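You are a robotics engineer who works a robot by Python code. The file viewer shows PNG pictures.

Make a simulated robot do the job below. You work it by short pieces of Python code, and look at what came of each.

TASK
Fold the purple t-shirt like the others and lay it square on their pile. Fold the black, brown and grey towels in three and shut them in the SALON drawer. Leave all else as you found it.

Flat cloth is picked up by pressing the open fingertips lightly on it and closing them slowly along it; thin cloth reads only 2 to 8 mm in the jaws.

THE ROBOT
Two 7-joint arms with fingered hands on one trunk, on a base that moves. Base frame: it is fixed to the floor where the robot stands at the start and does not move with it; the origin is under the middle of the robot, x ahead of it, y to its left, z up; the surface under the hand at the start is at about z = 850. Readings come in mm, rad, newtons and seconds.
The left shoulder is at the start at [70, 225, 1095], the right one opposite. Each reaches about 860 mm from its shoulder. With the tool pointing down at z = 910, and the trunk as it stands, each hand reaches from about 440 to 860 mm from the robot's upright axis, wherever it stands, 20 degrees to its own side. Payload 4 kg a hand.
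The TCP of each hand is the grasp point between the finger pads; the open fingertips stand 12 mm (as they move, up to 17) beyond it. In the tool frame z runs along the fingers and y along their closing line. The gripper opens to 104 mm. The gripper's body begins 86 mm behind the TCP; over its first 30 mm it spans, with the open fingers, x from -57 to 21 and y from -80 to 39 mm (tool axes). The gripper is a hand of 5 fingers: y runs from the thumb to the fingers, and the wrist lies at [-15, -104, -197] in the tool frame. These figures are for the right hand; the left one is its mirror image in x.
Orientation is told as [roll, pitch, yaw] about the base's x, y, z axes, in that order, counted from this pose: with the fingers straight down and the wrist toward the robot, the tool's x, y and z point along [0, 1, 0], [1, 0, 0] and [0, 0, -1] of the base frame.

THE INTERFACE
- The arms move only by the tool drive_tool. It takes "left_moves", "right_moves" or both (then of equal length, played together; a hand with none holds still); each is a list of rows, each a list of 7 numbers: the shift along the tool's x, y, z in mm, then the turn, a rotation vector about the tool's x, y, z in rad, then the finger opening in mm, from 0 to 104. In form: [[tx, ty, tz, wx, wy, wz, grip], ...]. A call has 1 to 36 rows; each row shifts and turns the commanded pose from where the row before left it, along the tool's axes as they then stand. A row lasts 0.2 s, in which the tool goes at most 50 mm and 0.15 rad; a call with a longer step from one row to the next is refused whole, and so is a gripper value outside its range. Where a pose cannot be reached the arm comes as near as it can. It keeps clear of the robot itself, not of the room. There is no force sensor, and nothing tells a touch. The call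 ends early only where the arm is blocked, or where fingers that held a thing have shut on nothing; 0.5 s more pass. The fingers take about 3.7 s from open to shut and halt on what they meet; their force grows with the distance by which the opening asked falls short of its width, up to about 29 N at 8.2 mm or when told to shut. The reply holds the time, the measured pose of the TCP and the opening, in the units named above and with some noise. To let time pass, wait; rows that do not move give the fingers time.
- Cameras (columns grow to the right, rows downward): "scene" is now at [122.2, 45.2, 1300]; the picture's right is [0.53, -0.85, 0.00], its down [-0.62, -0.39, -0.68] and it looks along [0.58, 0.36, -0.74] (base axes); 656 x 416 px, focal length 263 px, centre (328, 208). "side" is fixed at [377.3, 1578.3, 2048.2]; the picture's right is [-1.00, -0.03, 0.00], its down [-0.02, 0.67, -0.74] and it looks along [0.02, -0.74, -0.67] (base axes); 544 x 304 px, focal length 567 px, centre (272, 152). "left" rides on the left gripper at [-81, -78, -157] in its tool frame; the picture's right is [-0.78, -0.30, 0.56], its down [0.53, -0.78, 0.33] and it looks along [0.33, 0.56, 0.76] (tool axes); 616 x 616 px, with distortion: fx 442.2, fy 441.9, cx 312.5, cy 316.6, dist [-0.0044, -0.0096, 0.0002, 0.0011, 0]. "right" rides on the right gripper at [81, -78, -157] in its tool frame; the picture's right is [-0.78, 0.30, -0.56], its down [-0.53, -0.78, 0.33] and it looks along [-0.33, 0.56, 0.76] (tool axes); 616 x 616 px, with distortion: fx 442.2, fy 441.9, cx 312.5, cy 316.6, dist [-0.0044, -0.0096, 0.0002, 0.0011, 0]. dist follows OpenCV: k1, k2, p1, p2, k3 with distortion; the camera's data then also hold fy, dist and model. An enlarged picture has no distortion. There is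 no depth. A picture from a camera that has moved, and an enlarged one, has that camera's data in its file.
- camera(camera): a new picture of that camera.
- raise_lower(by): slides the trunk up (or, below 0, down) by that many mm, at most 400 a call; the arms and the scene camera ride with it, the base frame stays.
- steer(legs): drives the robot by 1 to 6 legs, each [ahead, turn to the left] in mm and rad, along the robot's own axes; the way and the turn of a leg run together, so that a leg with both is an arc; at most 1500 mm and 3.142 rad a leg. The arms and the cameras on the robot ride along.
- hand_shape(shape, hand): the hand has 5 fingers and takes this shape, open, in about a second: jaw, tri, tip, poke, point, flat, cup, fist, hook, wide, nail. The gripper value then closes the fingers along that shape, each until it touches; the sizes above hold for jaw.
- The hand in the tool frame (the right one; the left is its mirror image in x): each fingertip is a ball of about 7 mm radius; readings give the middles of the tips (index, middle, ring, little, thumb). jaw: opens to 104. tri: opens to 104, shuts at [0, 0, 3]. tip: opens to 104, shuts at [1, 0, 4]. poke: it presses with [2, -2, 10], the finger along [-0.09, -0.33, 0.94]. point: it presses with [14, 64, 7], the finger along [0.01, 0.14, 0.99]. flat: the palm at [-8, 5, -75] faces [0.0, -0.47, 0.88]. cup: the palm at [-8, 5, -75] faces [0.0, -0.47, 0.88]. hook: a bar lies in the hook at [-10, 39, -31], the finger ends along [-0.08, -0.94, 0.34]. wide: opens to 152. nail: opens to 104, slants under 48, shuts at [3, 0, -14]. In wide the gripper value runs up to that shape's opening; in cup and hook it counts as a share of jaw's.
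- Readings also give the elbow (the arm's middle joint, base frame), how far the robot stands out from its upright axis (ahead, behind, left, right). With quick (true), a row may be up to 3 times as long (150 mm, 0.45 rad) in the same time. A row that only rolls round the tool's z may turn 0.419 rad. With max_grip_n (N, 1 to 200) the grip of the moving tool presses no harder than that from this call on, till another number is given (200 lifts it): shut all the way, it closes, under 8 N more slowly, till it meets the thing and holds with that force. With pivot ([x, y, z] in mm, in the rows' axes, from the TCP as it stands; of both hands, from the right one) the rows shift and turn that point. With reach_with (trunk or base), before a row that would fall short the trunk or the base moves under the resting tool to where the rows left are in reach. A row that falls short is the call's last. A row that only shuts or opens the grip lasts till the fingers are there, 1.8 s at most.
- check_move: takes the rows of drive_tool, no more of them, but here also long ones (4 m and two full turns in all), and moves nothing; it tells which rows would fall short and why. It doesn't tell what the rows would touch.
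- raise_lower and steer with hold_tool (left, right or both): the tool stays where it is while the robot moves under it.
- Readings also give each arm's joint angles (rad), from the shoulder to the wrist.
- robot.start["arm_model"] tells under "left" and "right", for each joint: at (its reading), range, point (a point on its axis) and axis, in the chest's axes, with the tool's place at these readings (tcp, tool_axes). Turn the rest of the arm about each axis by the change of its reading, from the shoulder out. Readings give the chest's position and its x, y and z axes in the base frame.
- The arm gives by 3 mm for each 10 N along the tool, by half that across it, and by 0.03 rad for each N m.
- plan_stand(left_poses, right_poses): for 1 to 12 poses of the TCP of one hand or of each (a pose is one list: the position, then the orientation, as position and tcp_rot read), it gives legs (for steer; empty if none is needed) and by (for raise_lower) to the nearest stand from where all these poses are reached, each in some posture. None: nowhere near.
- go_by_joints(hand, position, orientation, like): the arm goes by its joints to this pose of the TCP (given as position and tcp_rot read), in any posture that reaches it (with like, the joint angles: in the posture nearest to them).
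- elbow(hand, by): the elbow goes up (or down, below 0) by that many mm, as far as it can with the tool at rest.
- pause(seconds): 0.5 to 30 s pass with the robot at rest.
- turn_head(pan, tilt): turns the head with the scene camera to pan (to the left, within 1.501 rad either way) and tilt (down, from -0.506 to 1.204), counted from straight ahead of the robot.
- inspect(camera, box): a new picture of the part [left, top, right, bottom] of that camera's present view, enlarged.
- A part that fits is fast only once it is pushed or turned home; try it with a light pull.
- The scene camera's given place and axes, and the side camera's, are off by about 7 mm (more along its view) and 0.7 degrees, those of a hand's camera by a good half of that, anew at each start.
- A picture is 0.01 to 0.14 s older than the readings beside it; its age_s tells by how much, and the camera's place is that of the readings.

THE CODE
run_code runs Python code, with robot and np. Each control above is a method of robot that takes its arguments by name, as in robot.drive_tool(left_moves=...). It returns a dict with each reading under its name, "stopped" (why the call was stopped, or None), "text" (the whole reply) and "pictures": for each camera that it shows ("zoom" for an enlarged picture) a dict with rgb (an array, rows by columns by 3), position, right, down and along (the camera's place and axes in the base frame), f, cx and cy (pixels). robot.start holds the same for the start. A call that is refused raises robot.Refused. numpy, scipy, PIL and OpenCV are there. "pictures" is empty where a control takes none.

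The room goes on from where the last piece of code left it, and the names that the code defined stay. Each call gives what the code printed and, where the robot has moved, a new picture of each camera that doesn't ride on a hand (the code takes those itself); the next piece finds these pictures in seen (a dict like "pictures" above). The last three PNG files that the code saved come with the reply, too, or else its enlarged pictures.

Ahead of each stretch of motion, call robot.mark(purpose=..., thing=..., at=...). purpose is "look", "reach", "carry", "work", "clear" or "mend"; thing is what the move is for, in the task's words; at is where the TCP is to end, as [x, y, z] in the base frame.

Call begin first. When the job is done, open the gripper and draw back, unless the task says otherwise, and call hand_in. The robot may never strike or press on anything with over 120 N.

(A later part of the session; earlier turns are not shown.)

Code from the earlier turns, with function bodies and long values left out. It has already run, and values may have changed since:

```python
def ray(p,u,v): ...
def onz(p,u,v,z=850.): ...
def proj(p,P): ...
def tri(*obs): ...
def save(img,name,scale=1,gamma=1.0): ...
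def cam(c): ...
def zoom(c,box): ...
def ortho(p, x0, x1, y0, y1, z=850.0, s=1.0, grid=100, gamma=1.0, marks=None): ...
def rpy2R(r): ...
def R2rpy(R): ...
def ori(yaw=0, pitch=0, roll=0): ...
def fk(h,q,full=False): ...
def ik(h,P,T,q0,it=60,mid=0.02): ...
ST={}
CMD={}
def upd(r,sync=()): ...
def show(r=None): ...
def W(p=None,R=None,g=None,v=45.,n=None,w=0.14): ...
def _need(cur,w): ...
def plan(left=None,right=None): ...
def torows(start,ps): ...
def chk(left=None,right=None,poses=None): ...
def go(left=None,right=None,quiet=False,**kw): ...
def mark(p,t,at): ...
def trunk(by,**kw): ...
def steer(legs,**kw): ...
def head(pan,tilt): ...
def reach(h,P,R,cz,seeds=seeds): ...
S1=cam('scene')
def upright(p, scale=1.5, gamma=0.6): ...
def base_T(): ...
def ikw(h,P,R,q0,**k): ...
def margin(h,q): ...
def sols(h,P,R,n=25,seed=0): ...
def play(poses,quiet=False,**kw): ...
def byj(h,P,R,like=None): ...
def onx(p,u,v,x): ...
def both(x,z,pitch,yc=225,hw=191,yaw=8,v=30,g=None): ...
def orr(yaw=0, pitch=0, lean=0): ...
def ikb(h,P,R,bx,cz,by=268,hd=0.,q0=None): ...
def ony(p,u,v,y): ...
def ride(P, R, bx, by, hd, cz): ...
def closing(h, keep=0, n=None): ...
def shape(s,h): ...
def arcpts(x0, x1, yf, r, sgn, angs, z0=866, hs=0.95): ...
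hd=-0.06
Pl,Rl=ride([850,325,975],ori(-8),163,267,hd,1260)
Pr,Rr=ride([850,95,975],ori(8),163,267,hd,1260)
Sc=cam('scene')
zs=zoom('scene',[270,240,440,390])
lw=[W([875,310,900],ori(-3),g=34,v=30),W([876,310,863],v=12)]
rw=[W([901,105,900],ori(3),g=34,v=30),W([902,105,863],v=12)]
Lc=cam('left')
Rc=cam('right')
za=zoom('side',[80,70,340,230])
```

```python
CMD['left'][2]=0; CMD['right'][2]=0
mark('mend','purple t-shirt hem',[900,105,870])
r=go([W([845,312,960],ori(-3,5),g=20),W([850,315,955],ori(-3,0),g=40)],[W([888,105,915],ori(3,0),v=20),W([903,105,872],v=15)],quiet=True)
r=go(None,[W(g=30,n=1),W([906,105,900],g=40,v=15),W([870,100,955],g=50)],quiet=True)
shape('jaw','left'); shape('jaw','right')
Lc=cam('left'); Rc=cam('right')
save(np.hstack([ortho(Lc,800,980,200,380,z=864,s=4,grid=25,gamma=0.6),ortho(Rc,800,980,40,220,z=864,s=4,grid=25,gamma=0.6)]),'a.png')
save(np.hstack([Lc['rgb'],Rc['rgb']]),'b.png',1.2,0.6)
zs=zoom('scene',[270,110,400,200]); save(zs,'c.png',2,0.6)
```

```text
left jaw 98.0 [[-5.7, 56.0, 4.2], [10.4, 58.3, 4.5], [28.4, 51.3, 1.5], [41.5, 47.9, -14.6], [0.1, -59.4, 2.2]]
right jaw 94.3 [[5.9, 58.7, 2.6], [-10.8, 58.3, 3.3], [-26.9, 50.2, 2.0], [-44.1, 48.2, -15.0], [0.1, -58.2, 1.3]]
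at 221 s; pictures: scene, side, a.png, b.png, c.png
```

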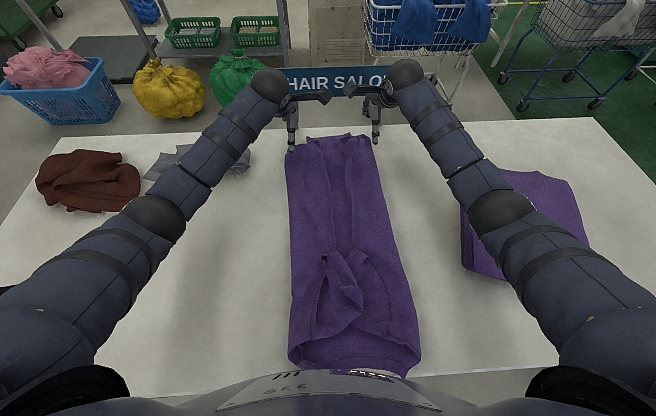

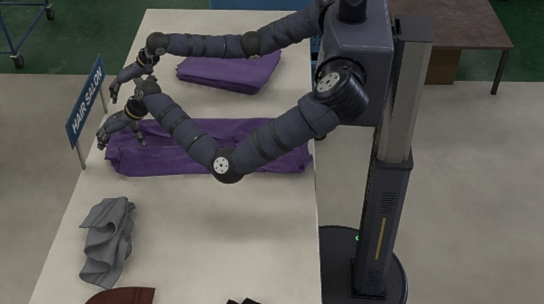

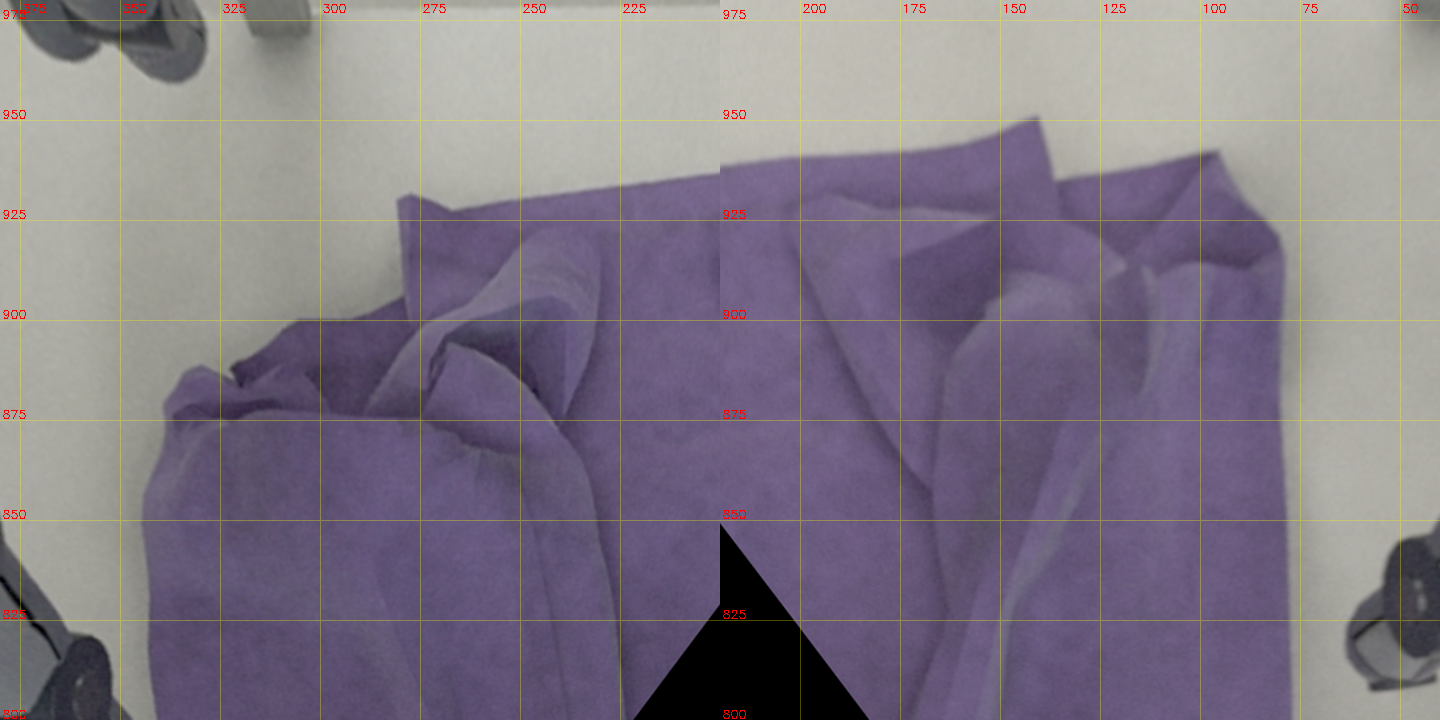

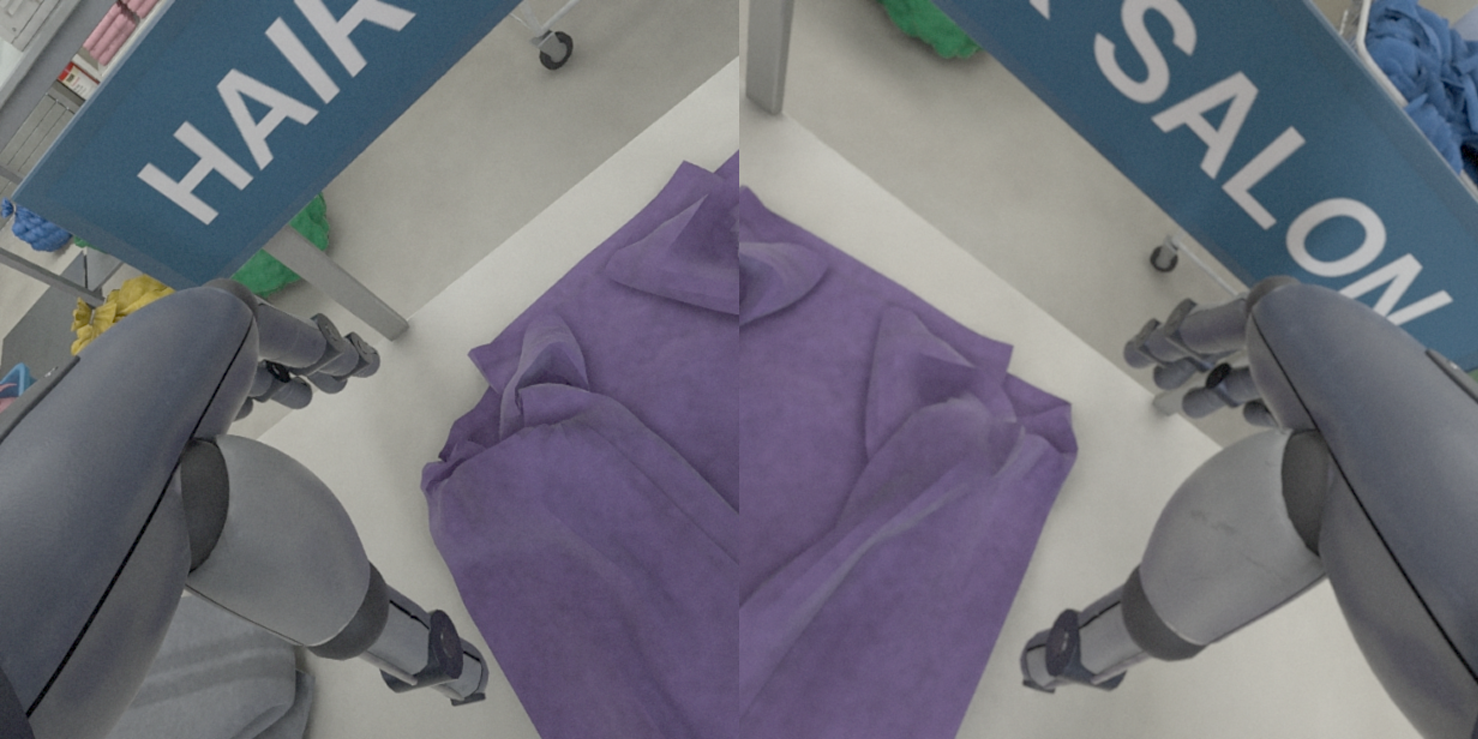

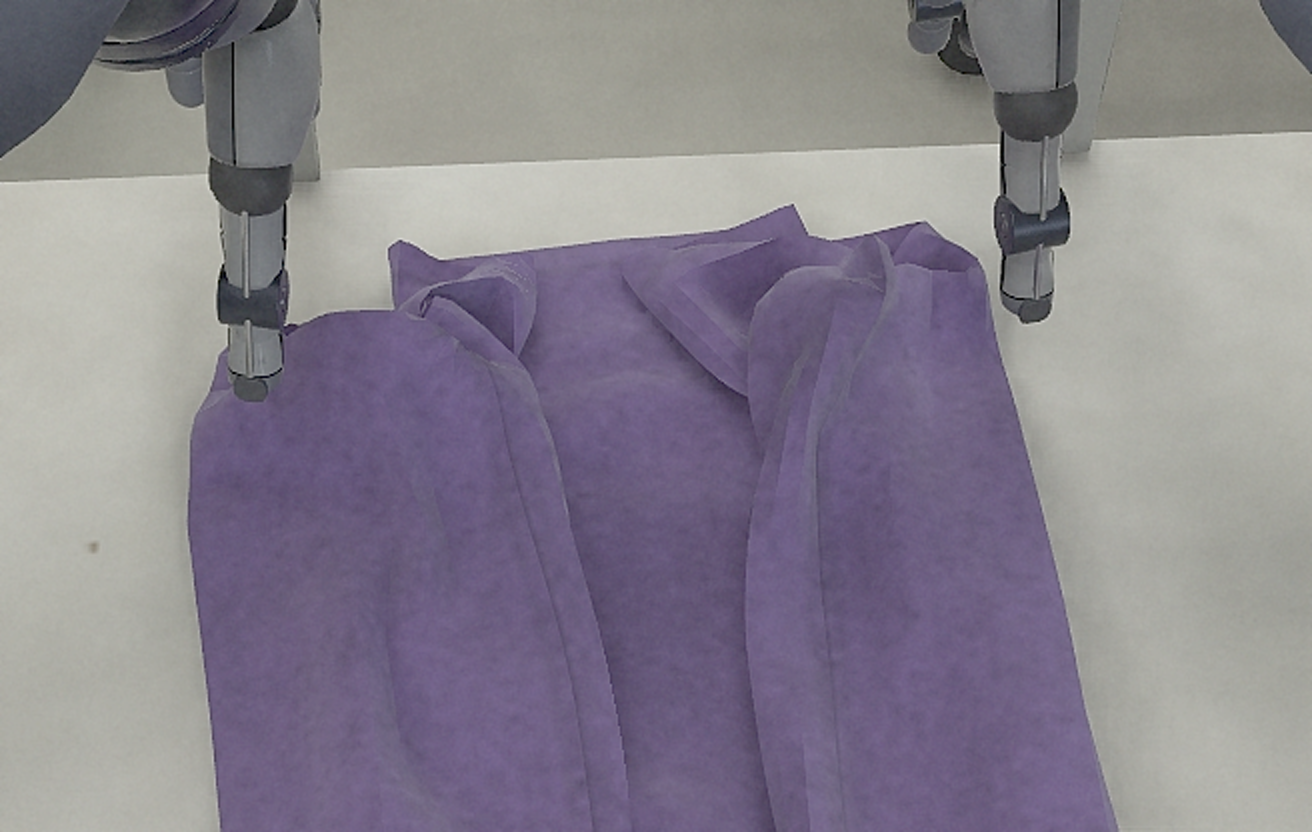

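```python
CMD['left'][2]=100; CMD['right'][2]=100
mark('mend','purple t-shirt hem',[895,126,863])
lw=[W([865,286,905],ori(0),g=52,n=9),W([866,286,863],v=12)]
rw=[W([895,126,905],ori(0),g=52,n=9),W([896,126,863],v=12)]
r=go(lw,rw)
r=go(closing('left',-0.4),closing('right',-0.4))
mark('work','purple t-shirt hem',[800,126,1030])
r=go([W([853,286,900],v=14),W([828,286,965],ori(0,8),v=25)],[W([882,126,900],v=14),W([850,126,972],ori(0,8),v=25)])
Lc=cam('left'); Rc=cam('right'); save(np.hstack([Lc['rgb'],Rc['rgb']]),'a.png',1.2,0.6)
za=zoom('side',[80,70,340,230]); save(za,'b.png',2.4,0.6)
```

```text
left [864.6 285.4 864.8] rpy [ 0.   -0.11  0.  ] gap 51.4 q [0.871, 0.08, -0.806, 0.997, 0.209, -1.133, 0.744] elbow [508.0, 482.0, 1058.0]
right [895.  126.3 865.2] rpy [0.11 0.11 0.23] gap 51.4 q [0.956, 0.045, -0.686, 0.738, 0.326, -0.956, 0.414] elbow [496.0, 18.0, 1083.0]
t 224.0 base [161.5, 267.8, -0.067] chest [161.6, 267.3, 1260.1]
left [854.5 286.6 865. ] rpy [ 0.   -0.23  0.17] gap 7.3 q [0.841, 0.099, -0.808, 1.065, 0.195, -1.166, 0.763] elbow [503.0, 489.0, 1051.0]
right [883.8 126.  864.2] rpy [0.11 0.   0.23] gap 4.3 q [0.922, 0.084, -0.719, 0.838, 0.332, -0.993, 0.456] elbow [488.0, 6.0, 1072.0]
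t 227.1 base [161.5, 267.8, -0.067] chest [161.6, 267.3, 1260.1]
left [826.  285.9 964.6] rpy [-0.17 -8.02  0.11] gap 6.5 q [0.829, 0.202, -0.81, 1.485, 0.143, -1.403, 0.834] elbow [500.0, 523.0, 1050.0]
right [848.4 125.8 972.1] rpy [-0.11 -7.91  0.  ] gap 0.1 q [0.843, 0.23, -0.684, 1.391, 0.262, -1.272, 0.569] elbow [465.0, -41.0, 1056.0]
t 229.0 base [161.5, 267.8, -0.067] chest [162.1, 267.1, 1260.2]
at 229 s; pictures: scene, side, a.png, b.png
```

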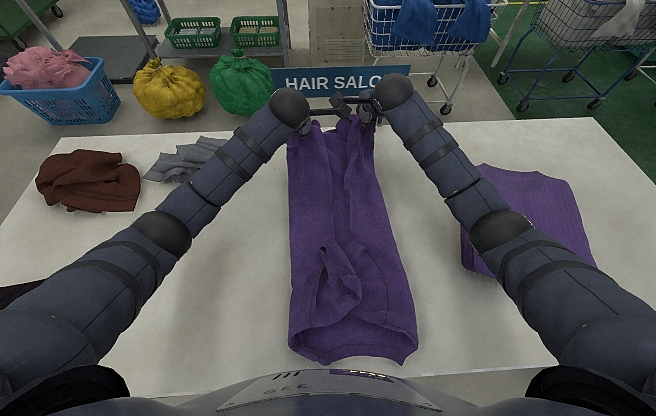

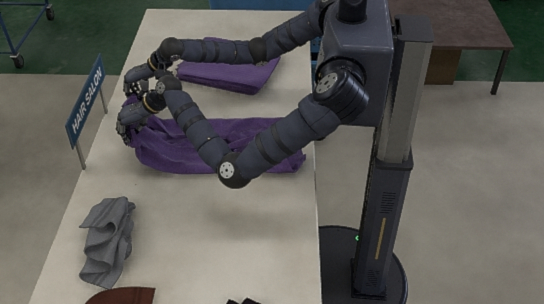

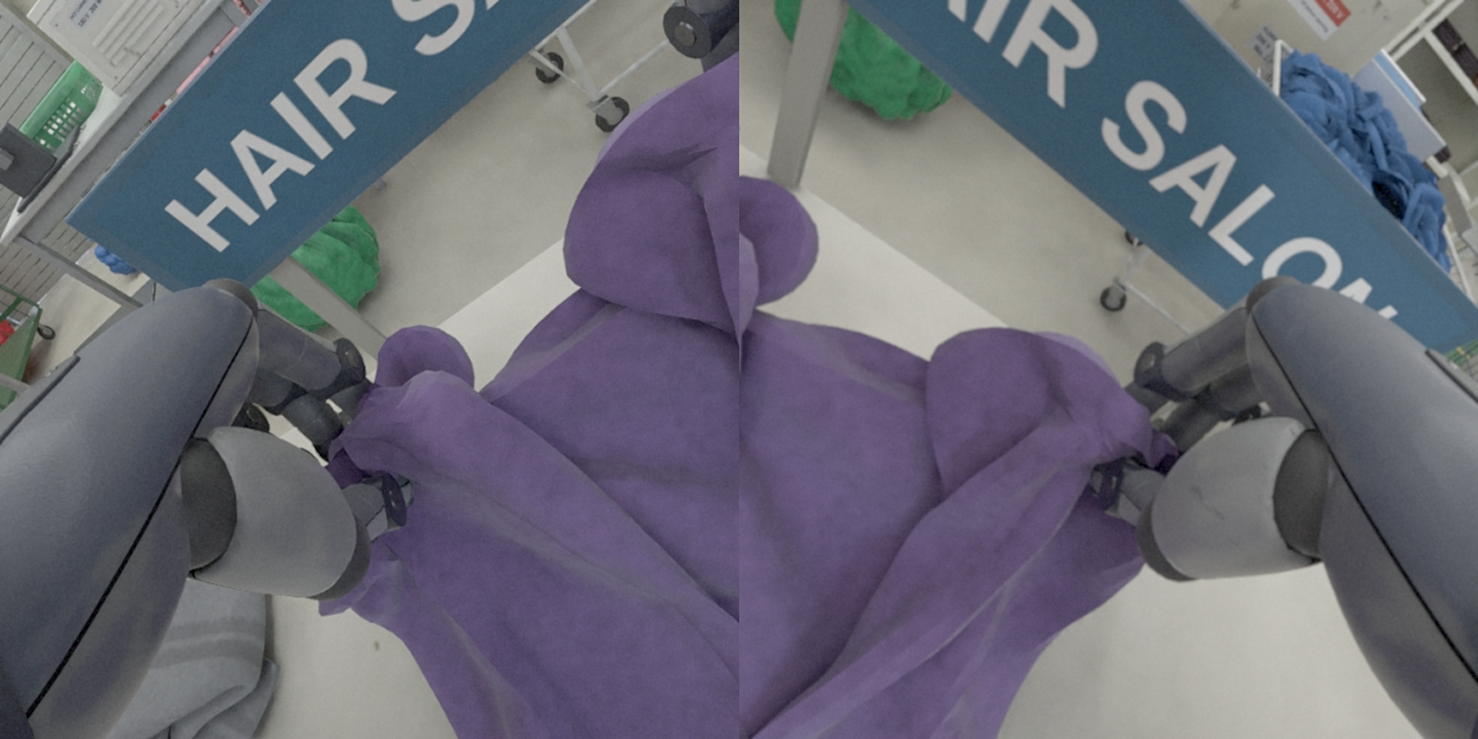

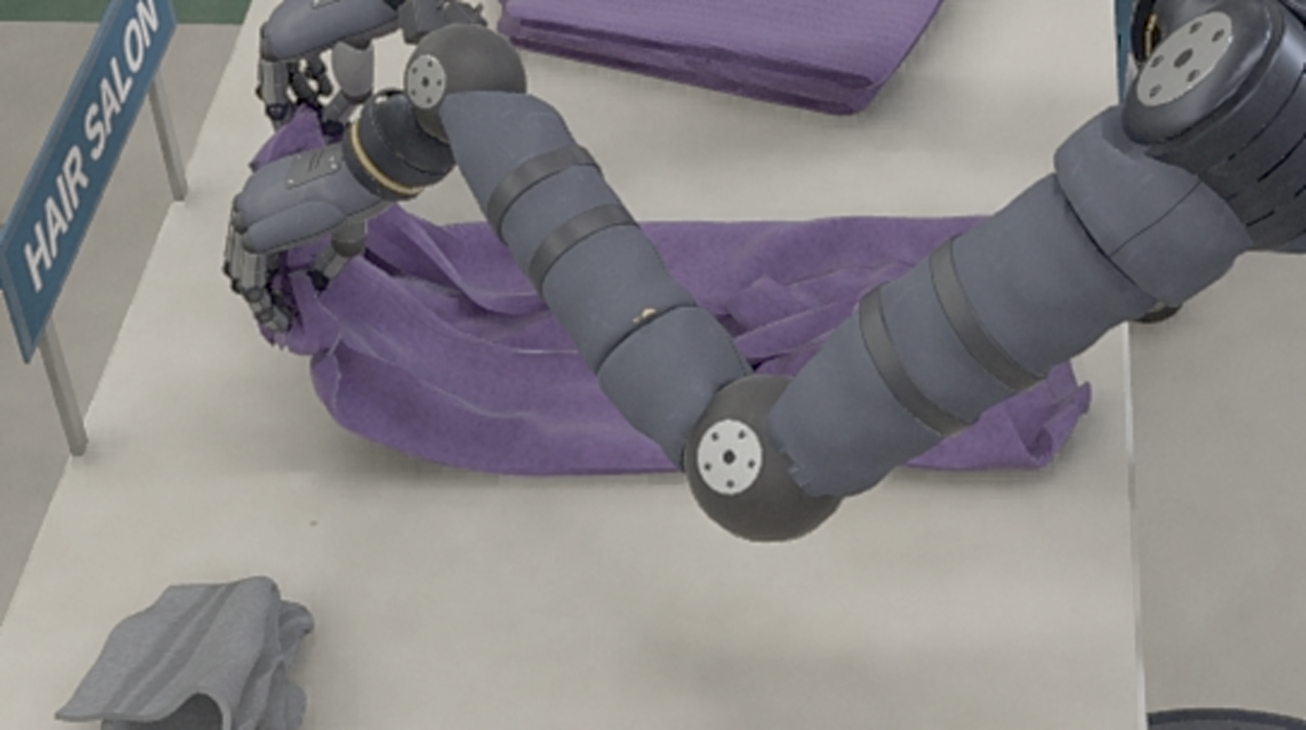

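```python
mark('work','purple t-shirt hem',[410,126,885])
r=go([W([775,288,1030],ori(-20,20),v=22)],[W([785,124,1050],ori(20,20),v=22)])
r=steer([[-190,0.0]])
za=zoom('side',[80,50,360,230]); save(za,'b.png',2.4,0.6)
Sc=cam('scene'); save(ortho(Sc,230,1000,-200,600,z=860,s=1.3,grid=50,gamma=0.6),'c.png')
```

```text
left [ 773.8  288.2 1029.4] rpy [  0.11 -19.82 -20.17] gap 5.7 q [0.757, 0.431, -0.794, 1.899, 0.3, -1.26, 0.658] elbow [475.0, 598.0, 1048.0]
right [ 783.5  123.8 1049.9] rpy [  0.   -19.88  20.  ] gap 0.1 q [0.742, 0.483, -0.618, 1.841, 0.545, -1.175, 0.361] elbow [421.0, -119.0, 1052.0]
t 231.0 base [161.5, 267.8, -0.067] chest [163.1, 267.1, 1260.0]
left [ 583.1  300.6 1030.8] rpy [  0.23 -20.11 -20.23] gap 5.7 q [0.756, 0.431, -0.796, 1.899, 0.293, -1.257, 0.66] elbow [285.0, 610.0, 1047.0]
right [ 592.6  136.3 1051.4] rpy [  0.   -20.11  20.  ] gap 0.1 q [0.742, 0.483, -0.618, 1.841, 0.545, -1.175, 0.361] elbow [231.0, -106.0, 1052.0]
t 233.0 base [-26.1, 275.3, -0.066] chest [-28.4, 279.7, 1260.0]
at 233 s; pictures: scene, side, b.png, c.png
```

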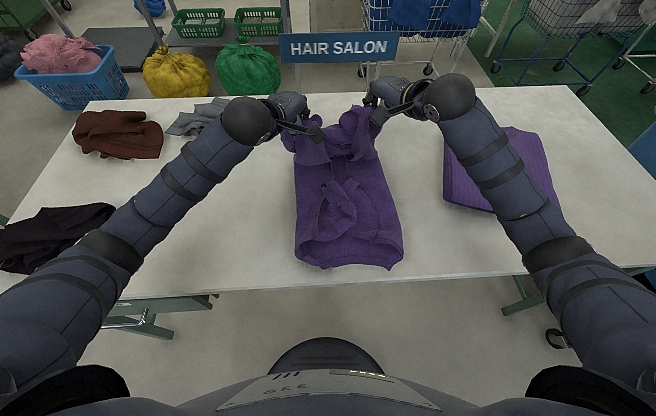

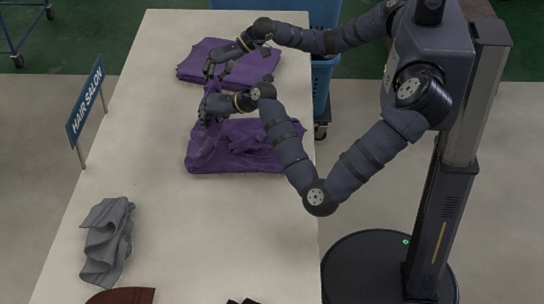

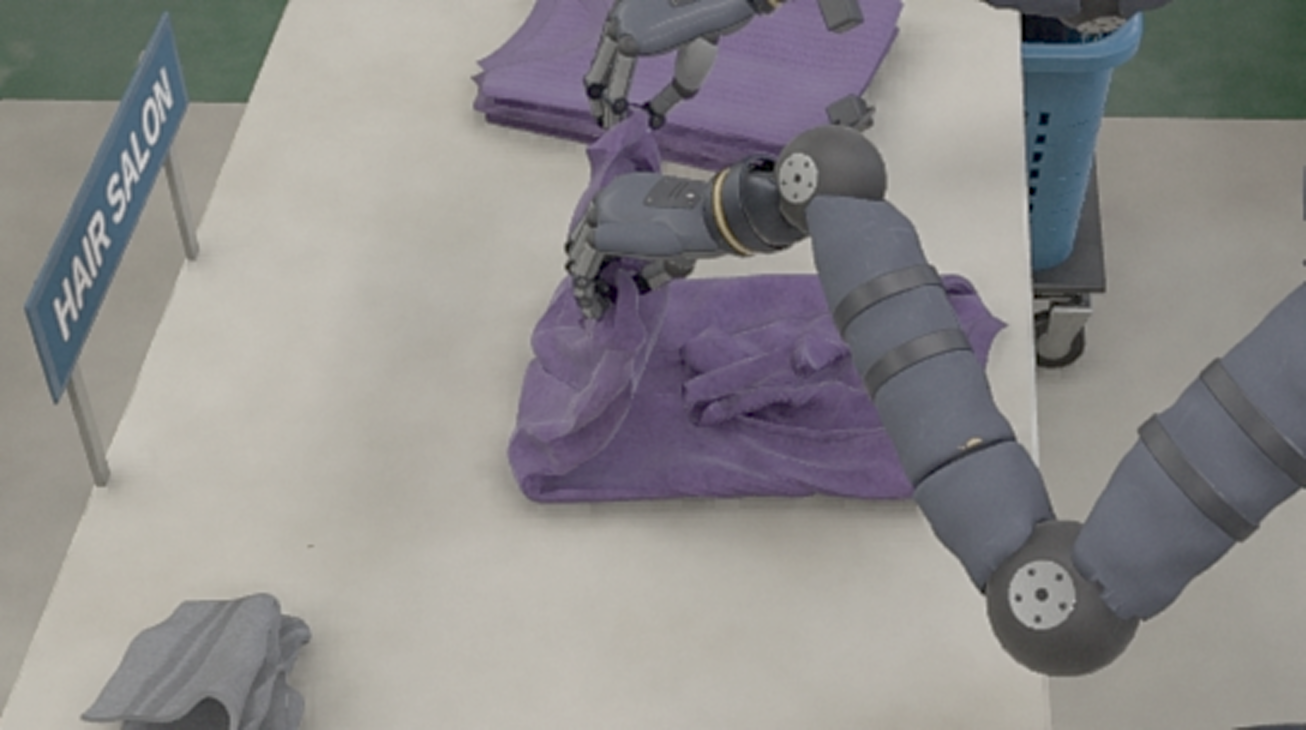

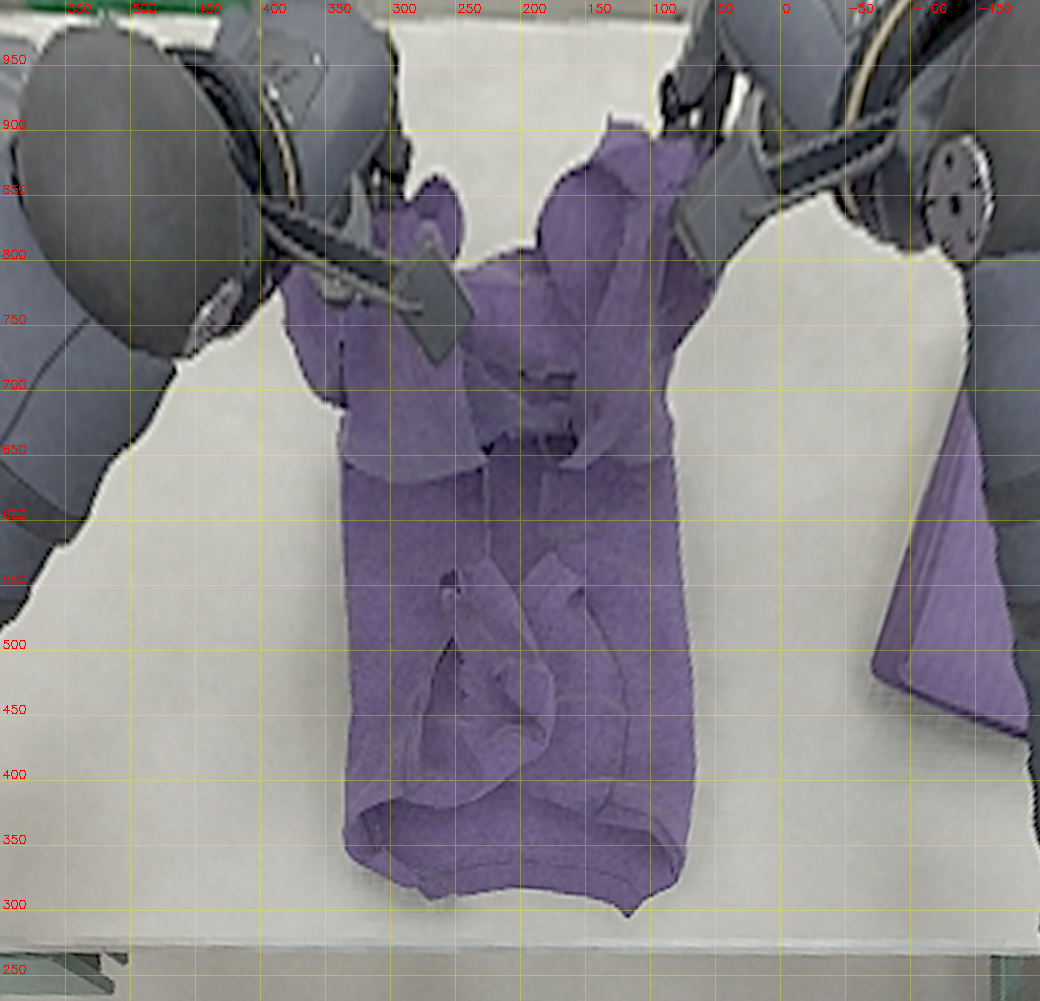

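```python
lw=[W([510,294,1005],ori(-20,25),v=20),W([455,291,955],ori(-20,28),v=20),W([425,290,915],ori(-20,28),v=15)]
rw=[W([500,124,1020],ori(20,25),v=20),W([432,119,962],ori(20,28),v=20),W([398,117,915],ori(20,28),v=15)]
chk(lw,rw)
r=go(lw,rw)
za=zoom('side',[150,70,350,200]); save(za,'a.png',2.4,0.6)
Sc=cam('scene'); save(ortho(Sc,230,1000,-200,600,z=870,s=1.3,grid=50,gamma=0.6),'c.png')
Lc=cam('left'); Rc=cam('right'); save(np.hstack([Lc['rgb'],Rc['rgb']]),'b.png',1.2,0.6)
```

```text
check 14 rows: every row is in reach
left fingertips at the last pose, as now bent (base frame): [[438.0, 278.0, 917.0], [441.0, 296.0, 916.0], [440.0, 314.0, 917.0], [441.0, 330.0, 928.0], [426.0, 290.0, 915.0]]
right fingertips at the last pose, as now bent (base frame): [[408.0, 131.0, 916.0], [411.0, 108.0, 915.0], [410.0, 92.0, 915.0], [412.0, 76.0, 927.0], [400.0, 119.0, 917.0]]
left [425.9 289.8 914.3] rpy [  0.17 -28.02 -19.88] gap 5.5 q [0.201, 0.524, -0.97, 2.201, -0.405, -1.087, 0.956] elbow [137.0, 646.0, 975.0]
right [399.2 116.6 914.6] rpy [ -0.11 -27.73  20.  ] gap 0.1 q [-0.155, 0.709, -0.482, 2.297, 0.005, -0.712, 0.574] elbow [-8.0, -155.0, 1004.0]
t 237.0 base [-26.0, 275.3, -0.066] chest [-26.9, 279.5, 1260.5]
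at 237 s; pictures: scene, side, a.png, c.png, b.png
```

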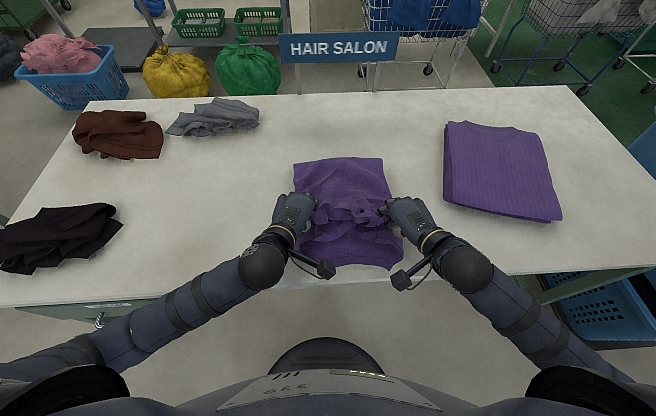

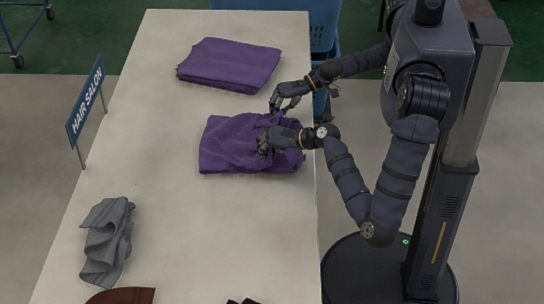

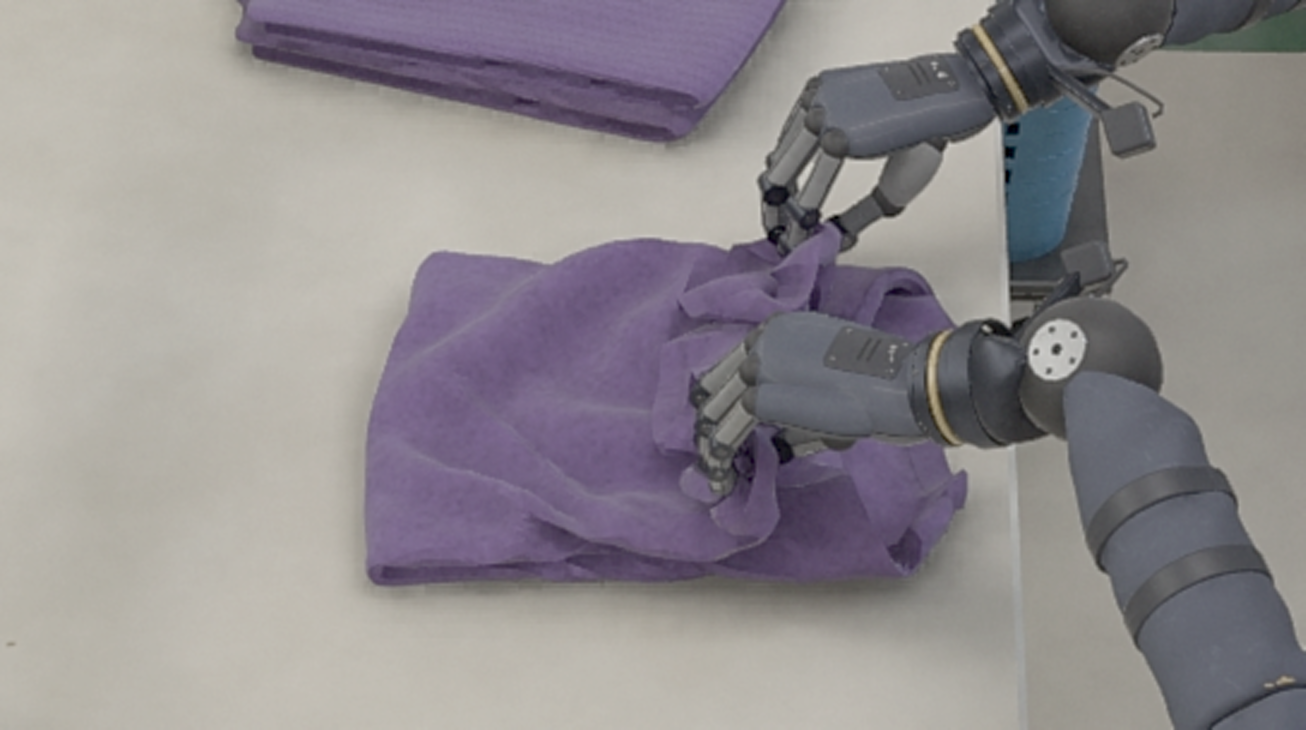

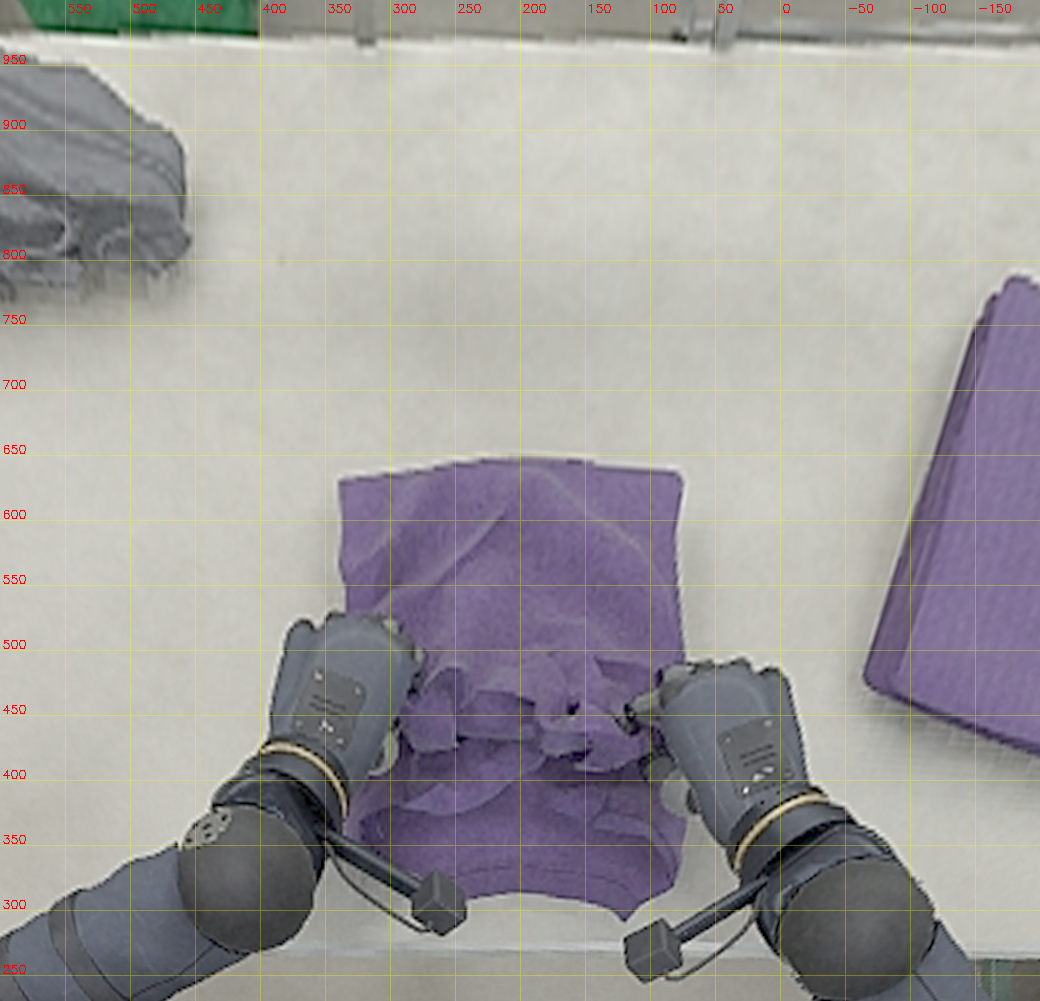

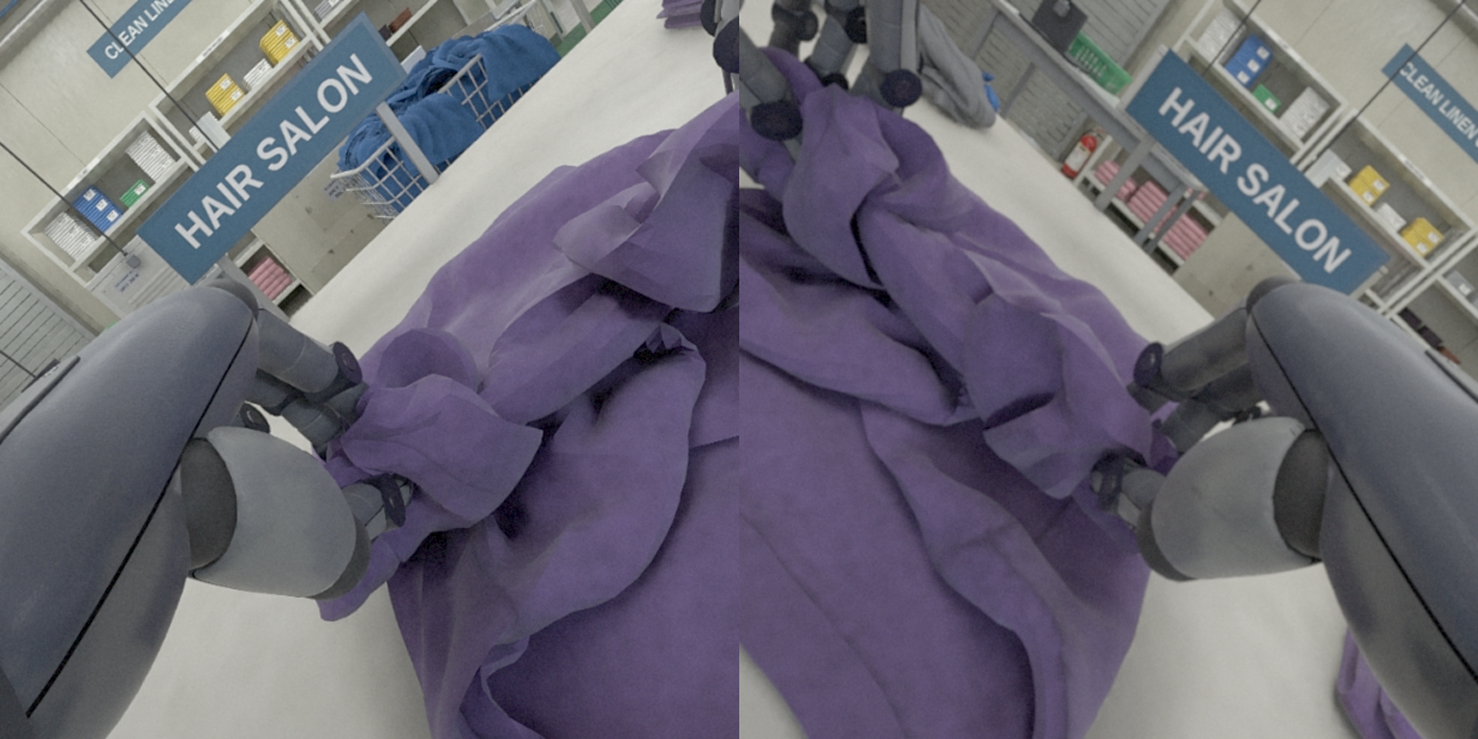

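```python
r=go([W([420,292,890],ori(-20,22),v=12)],[W([394,115,890],ori(20,22),v=12)],quiet=True)
mark('clear','purple t-shirt hem',[600,100,960])
r=go([W(g=34,n=1),W([405,296,925],ori(-20,15),g=44,v=14),W([440,305,965],ori(-18,8),g=48,v=30),W([590,315,965],ori(-12,0),g=52)],
     [W(g=34,n=1),W([380,111,925],ori(20,15),g=44,v=14),W([430,104,965],ori(18,8),g=48,v=30),W([590,98,965],ori(12,0),g=52)])
za=zoom('side',[150,70,350,200]); save(za,'a.png',2.4,0.6)
Lc=cam('left'); Rc=cam('right'); save(np.hstack([Lc['rgb'],Rc['rgb']]),'b.png',1.2,0.6)
zs=zoom('scene',[260,130,440,290]); save(zs,'c.png',2,0.6)
```

```text
left [591.  314.5 964.5] rpy [  0.     0.17 -11.97] gap 50.9 q [0.78, 0.281, -0.731, 1.625, 0.368, -1.487, 0.597] elbow [298.0, 562.0, 1043.0]
right [591.2  97.5 964.6] rpy [ 0.    0.11 11.8 ] gap 50.7 q [0.759, 0.414, -0.628, 1.602, 0.55, -1.386, 0.349] elbow [243.0, -86.0, 1049.0]
t 242.7 base [-26.0, 275.3, -0.066] chest [-26.4, 279.6, 1260.6]
at 243 s; pictures: scene, side, a.png, b.png, c.png
```

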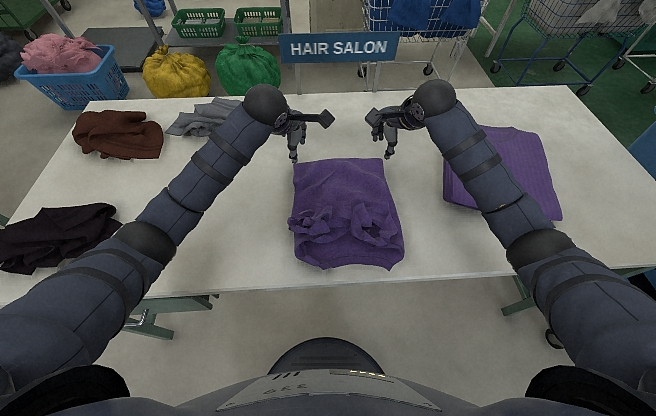

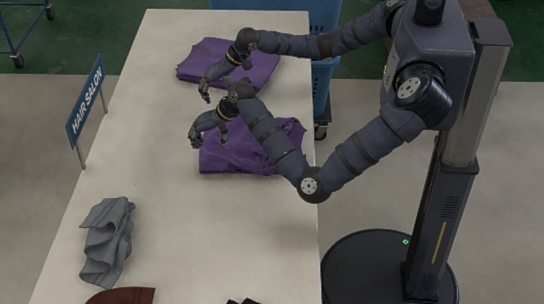

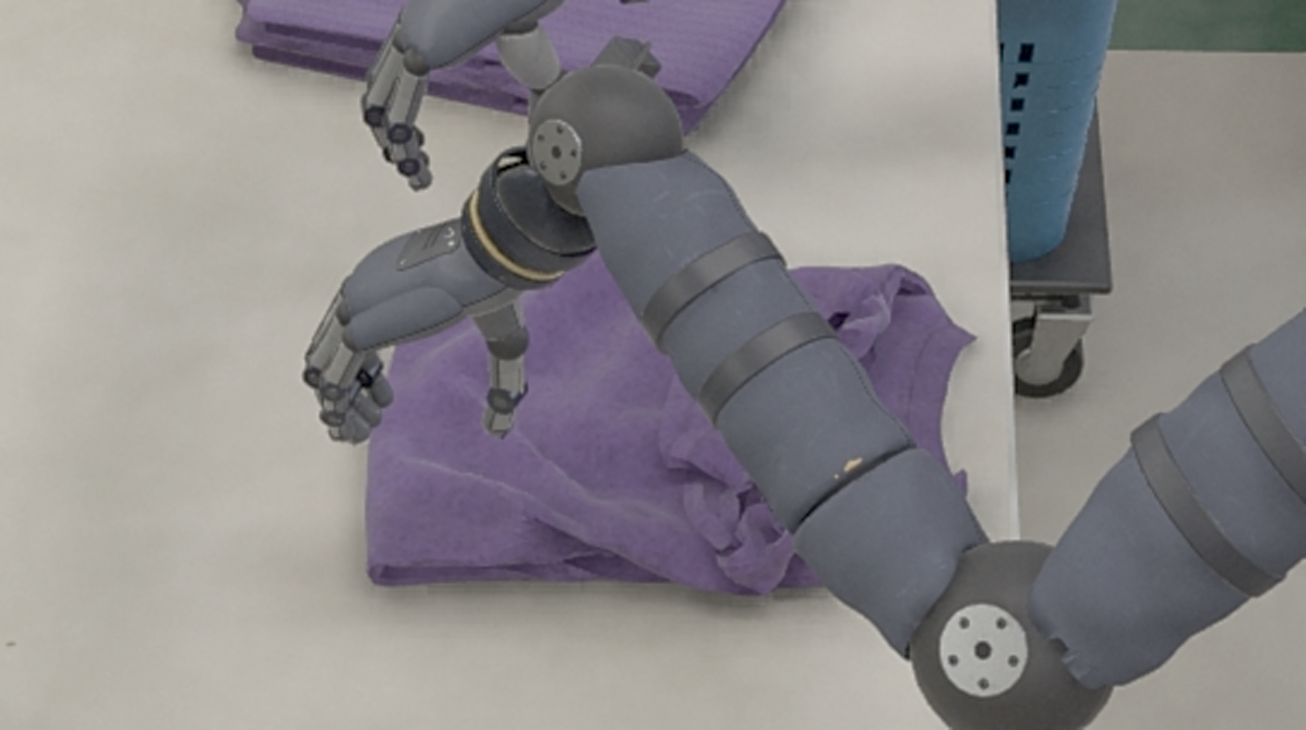

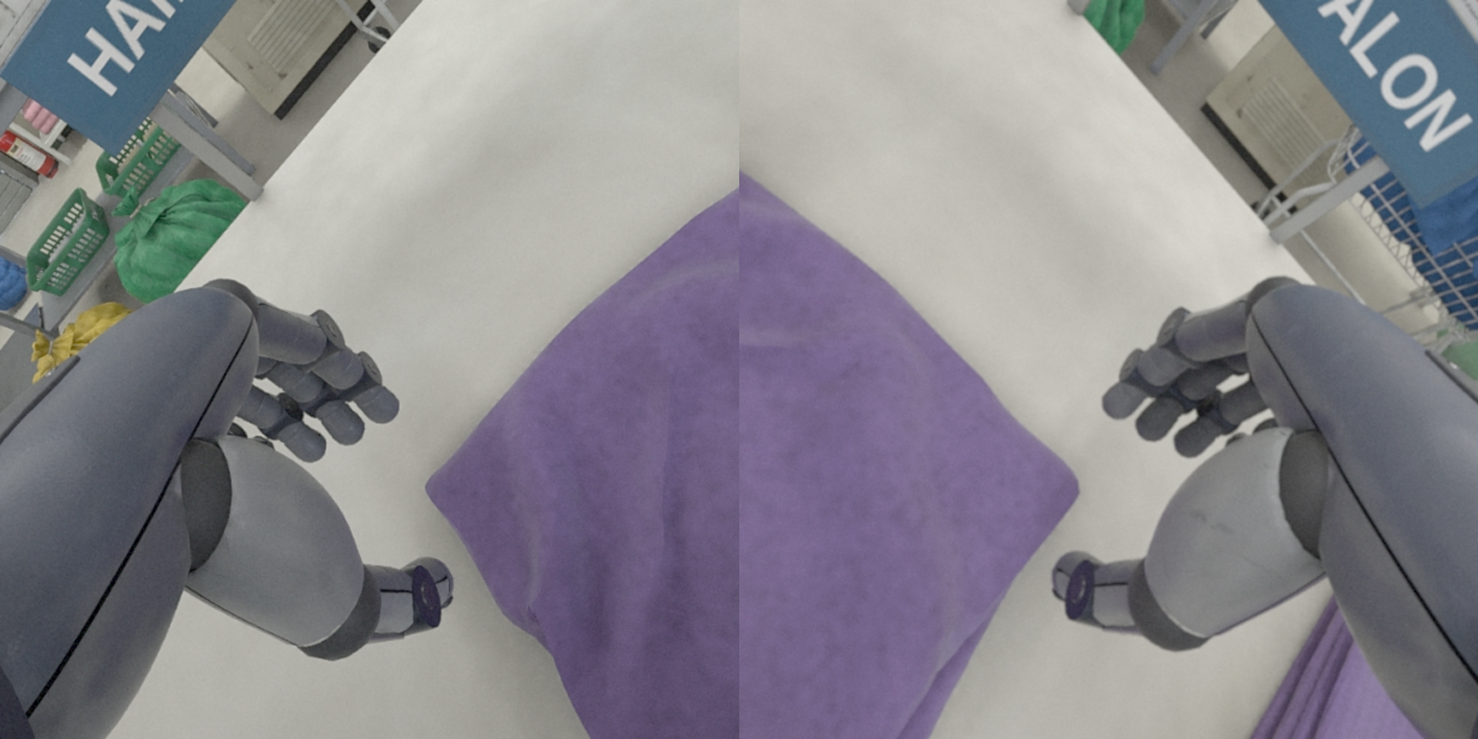

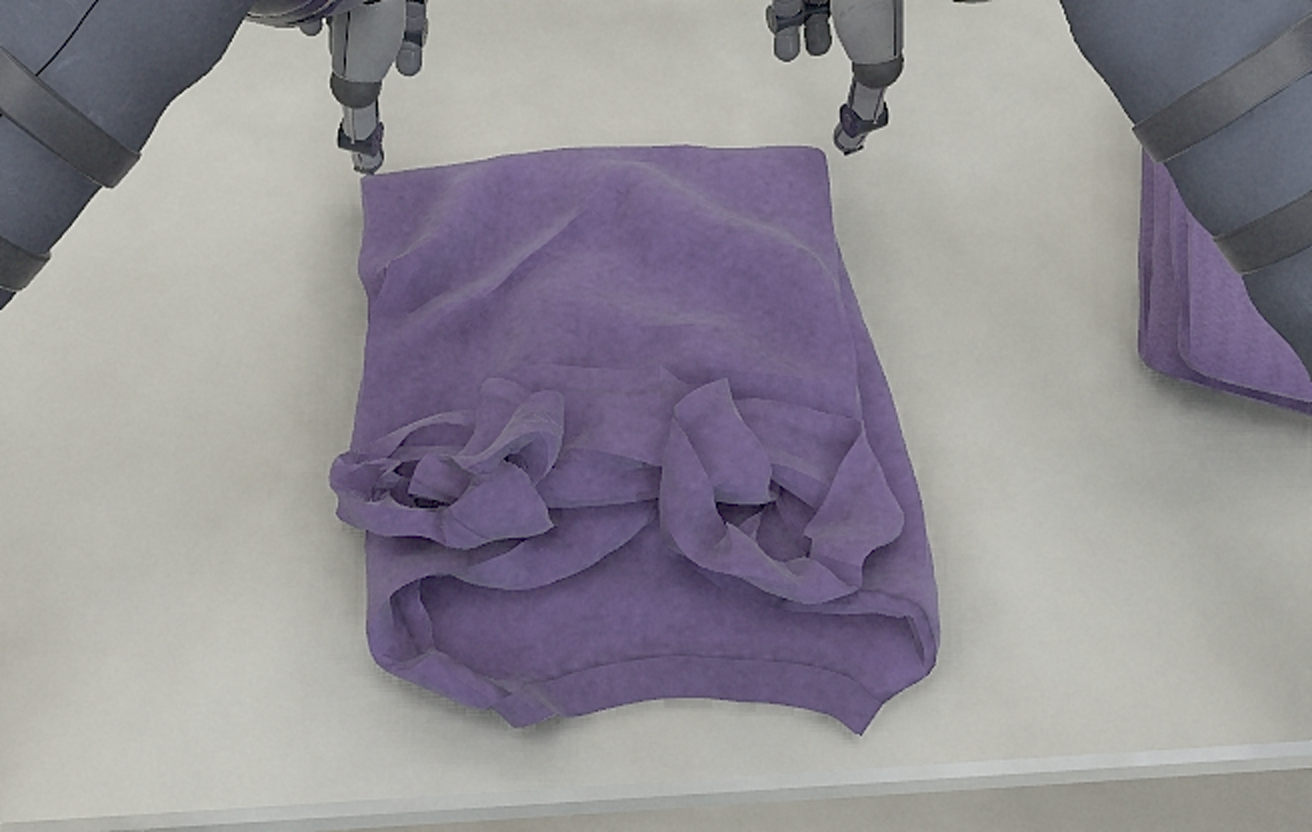

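```python
print('L corner',tri((Lc,426/1.2,488/1.2),(zs,362/2,180/2)))
print('R corner',tri((Rc,(1079-739)/1.2,488/1.2),(zs,826/2,150/2)))
save(np.hstack([ortho(Lc,520,700,200,380,z=864,s=4,grid=25,gamma=0.6),ortho(Rc,520,700,40,220,z=864,s=4,grid=25,gamma=0.6)]),'a.png')
save(S1['rgb'][130:280,470:656],'b.png',6,0.6)
zq=zoom('scene',[430,110,580,230]); save(zq,'c.png',1.5,0.6)
```

```text
L corner (array([623.8 , 335.02, 870.9 ]), [3.2, 3.2])
R corner (array([624.44,  74.83, 878.96]), [0.6, 0.6])
at 243 s; pictures: a.png, b.png, c.png
```

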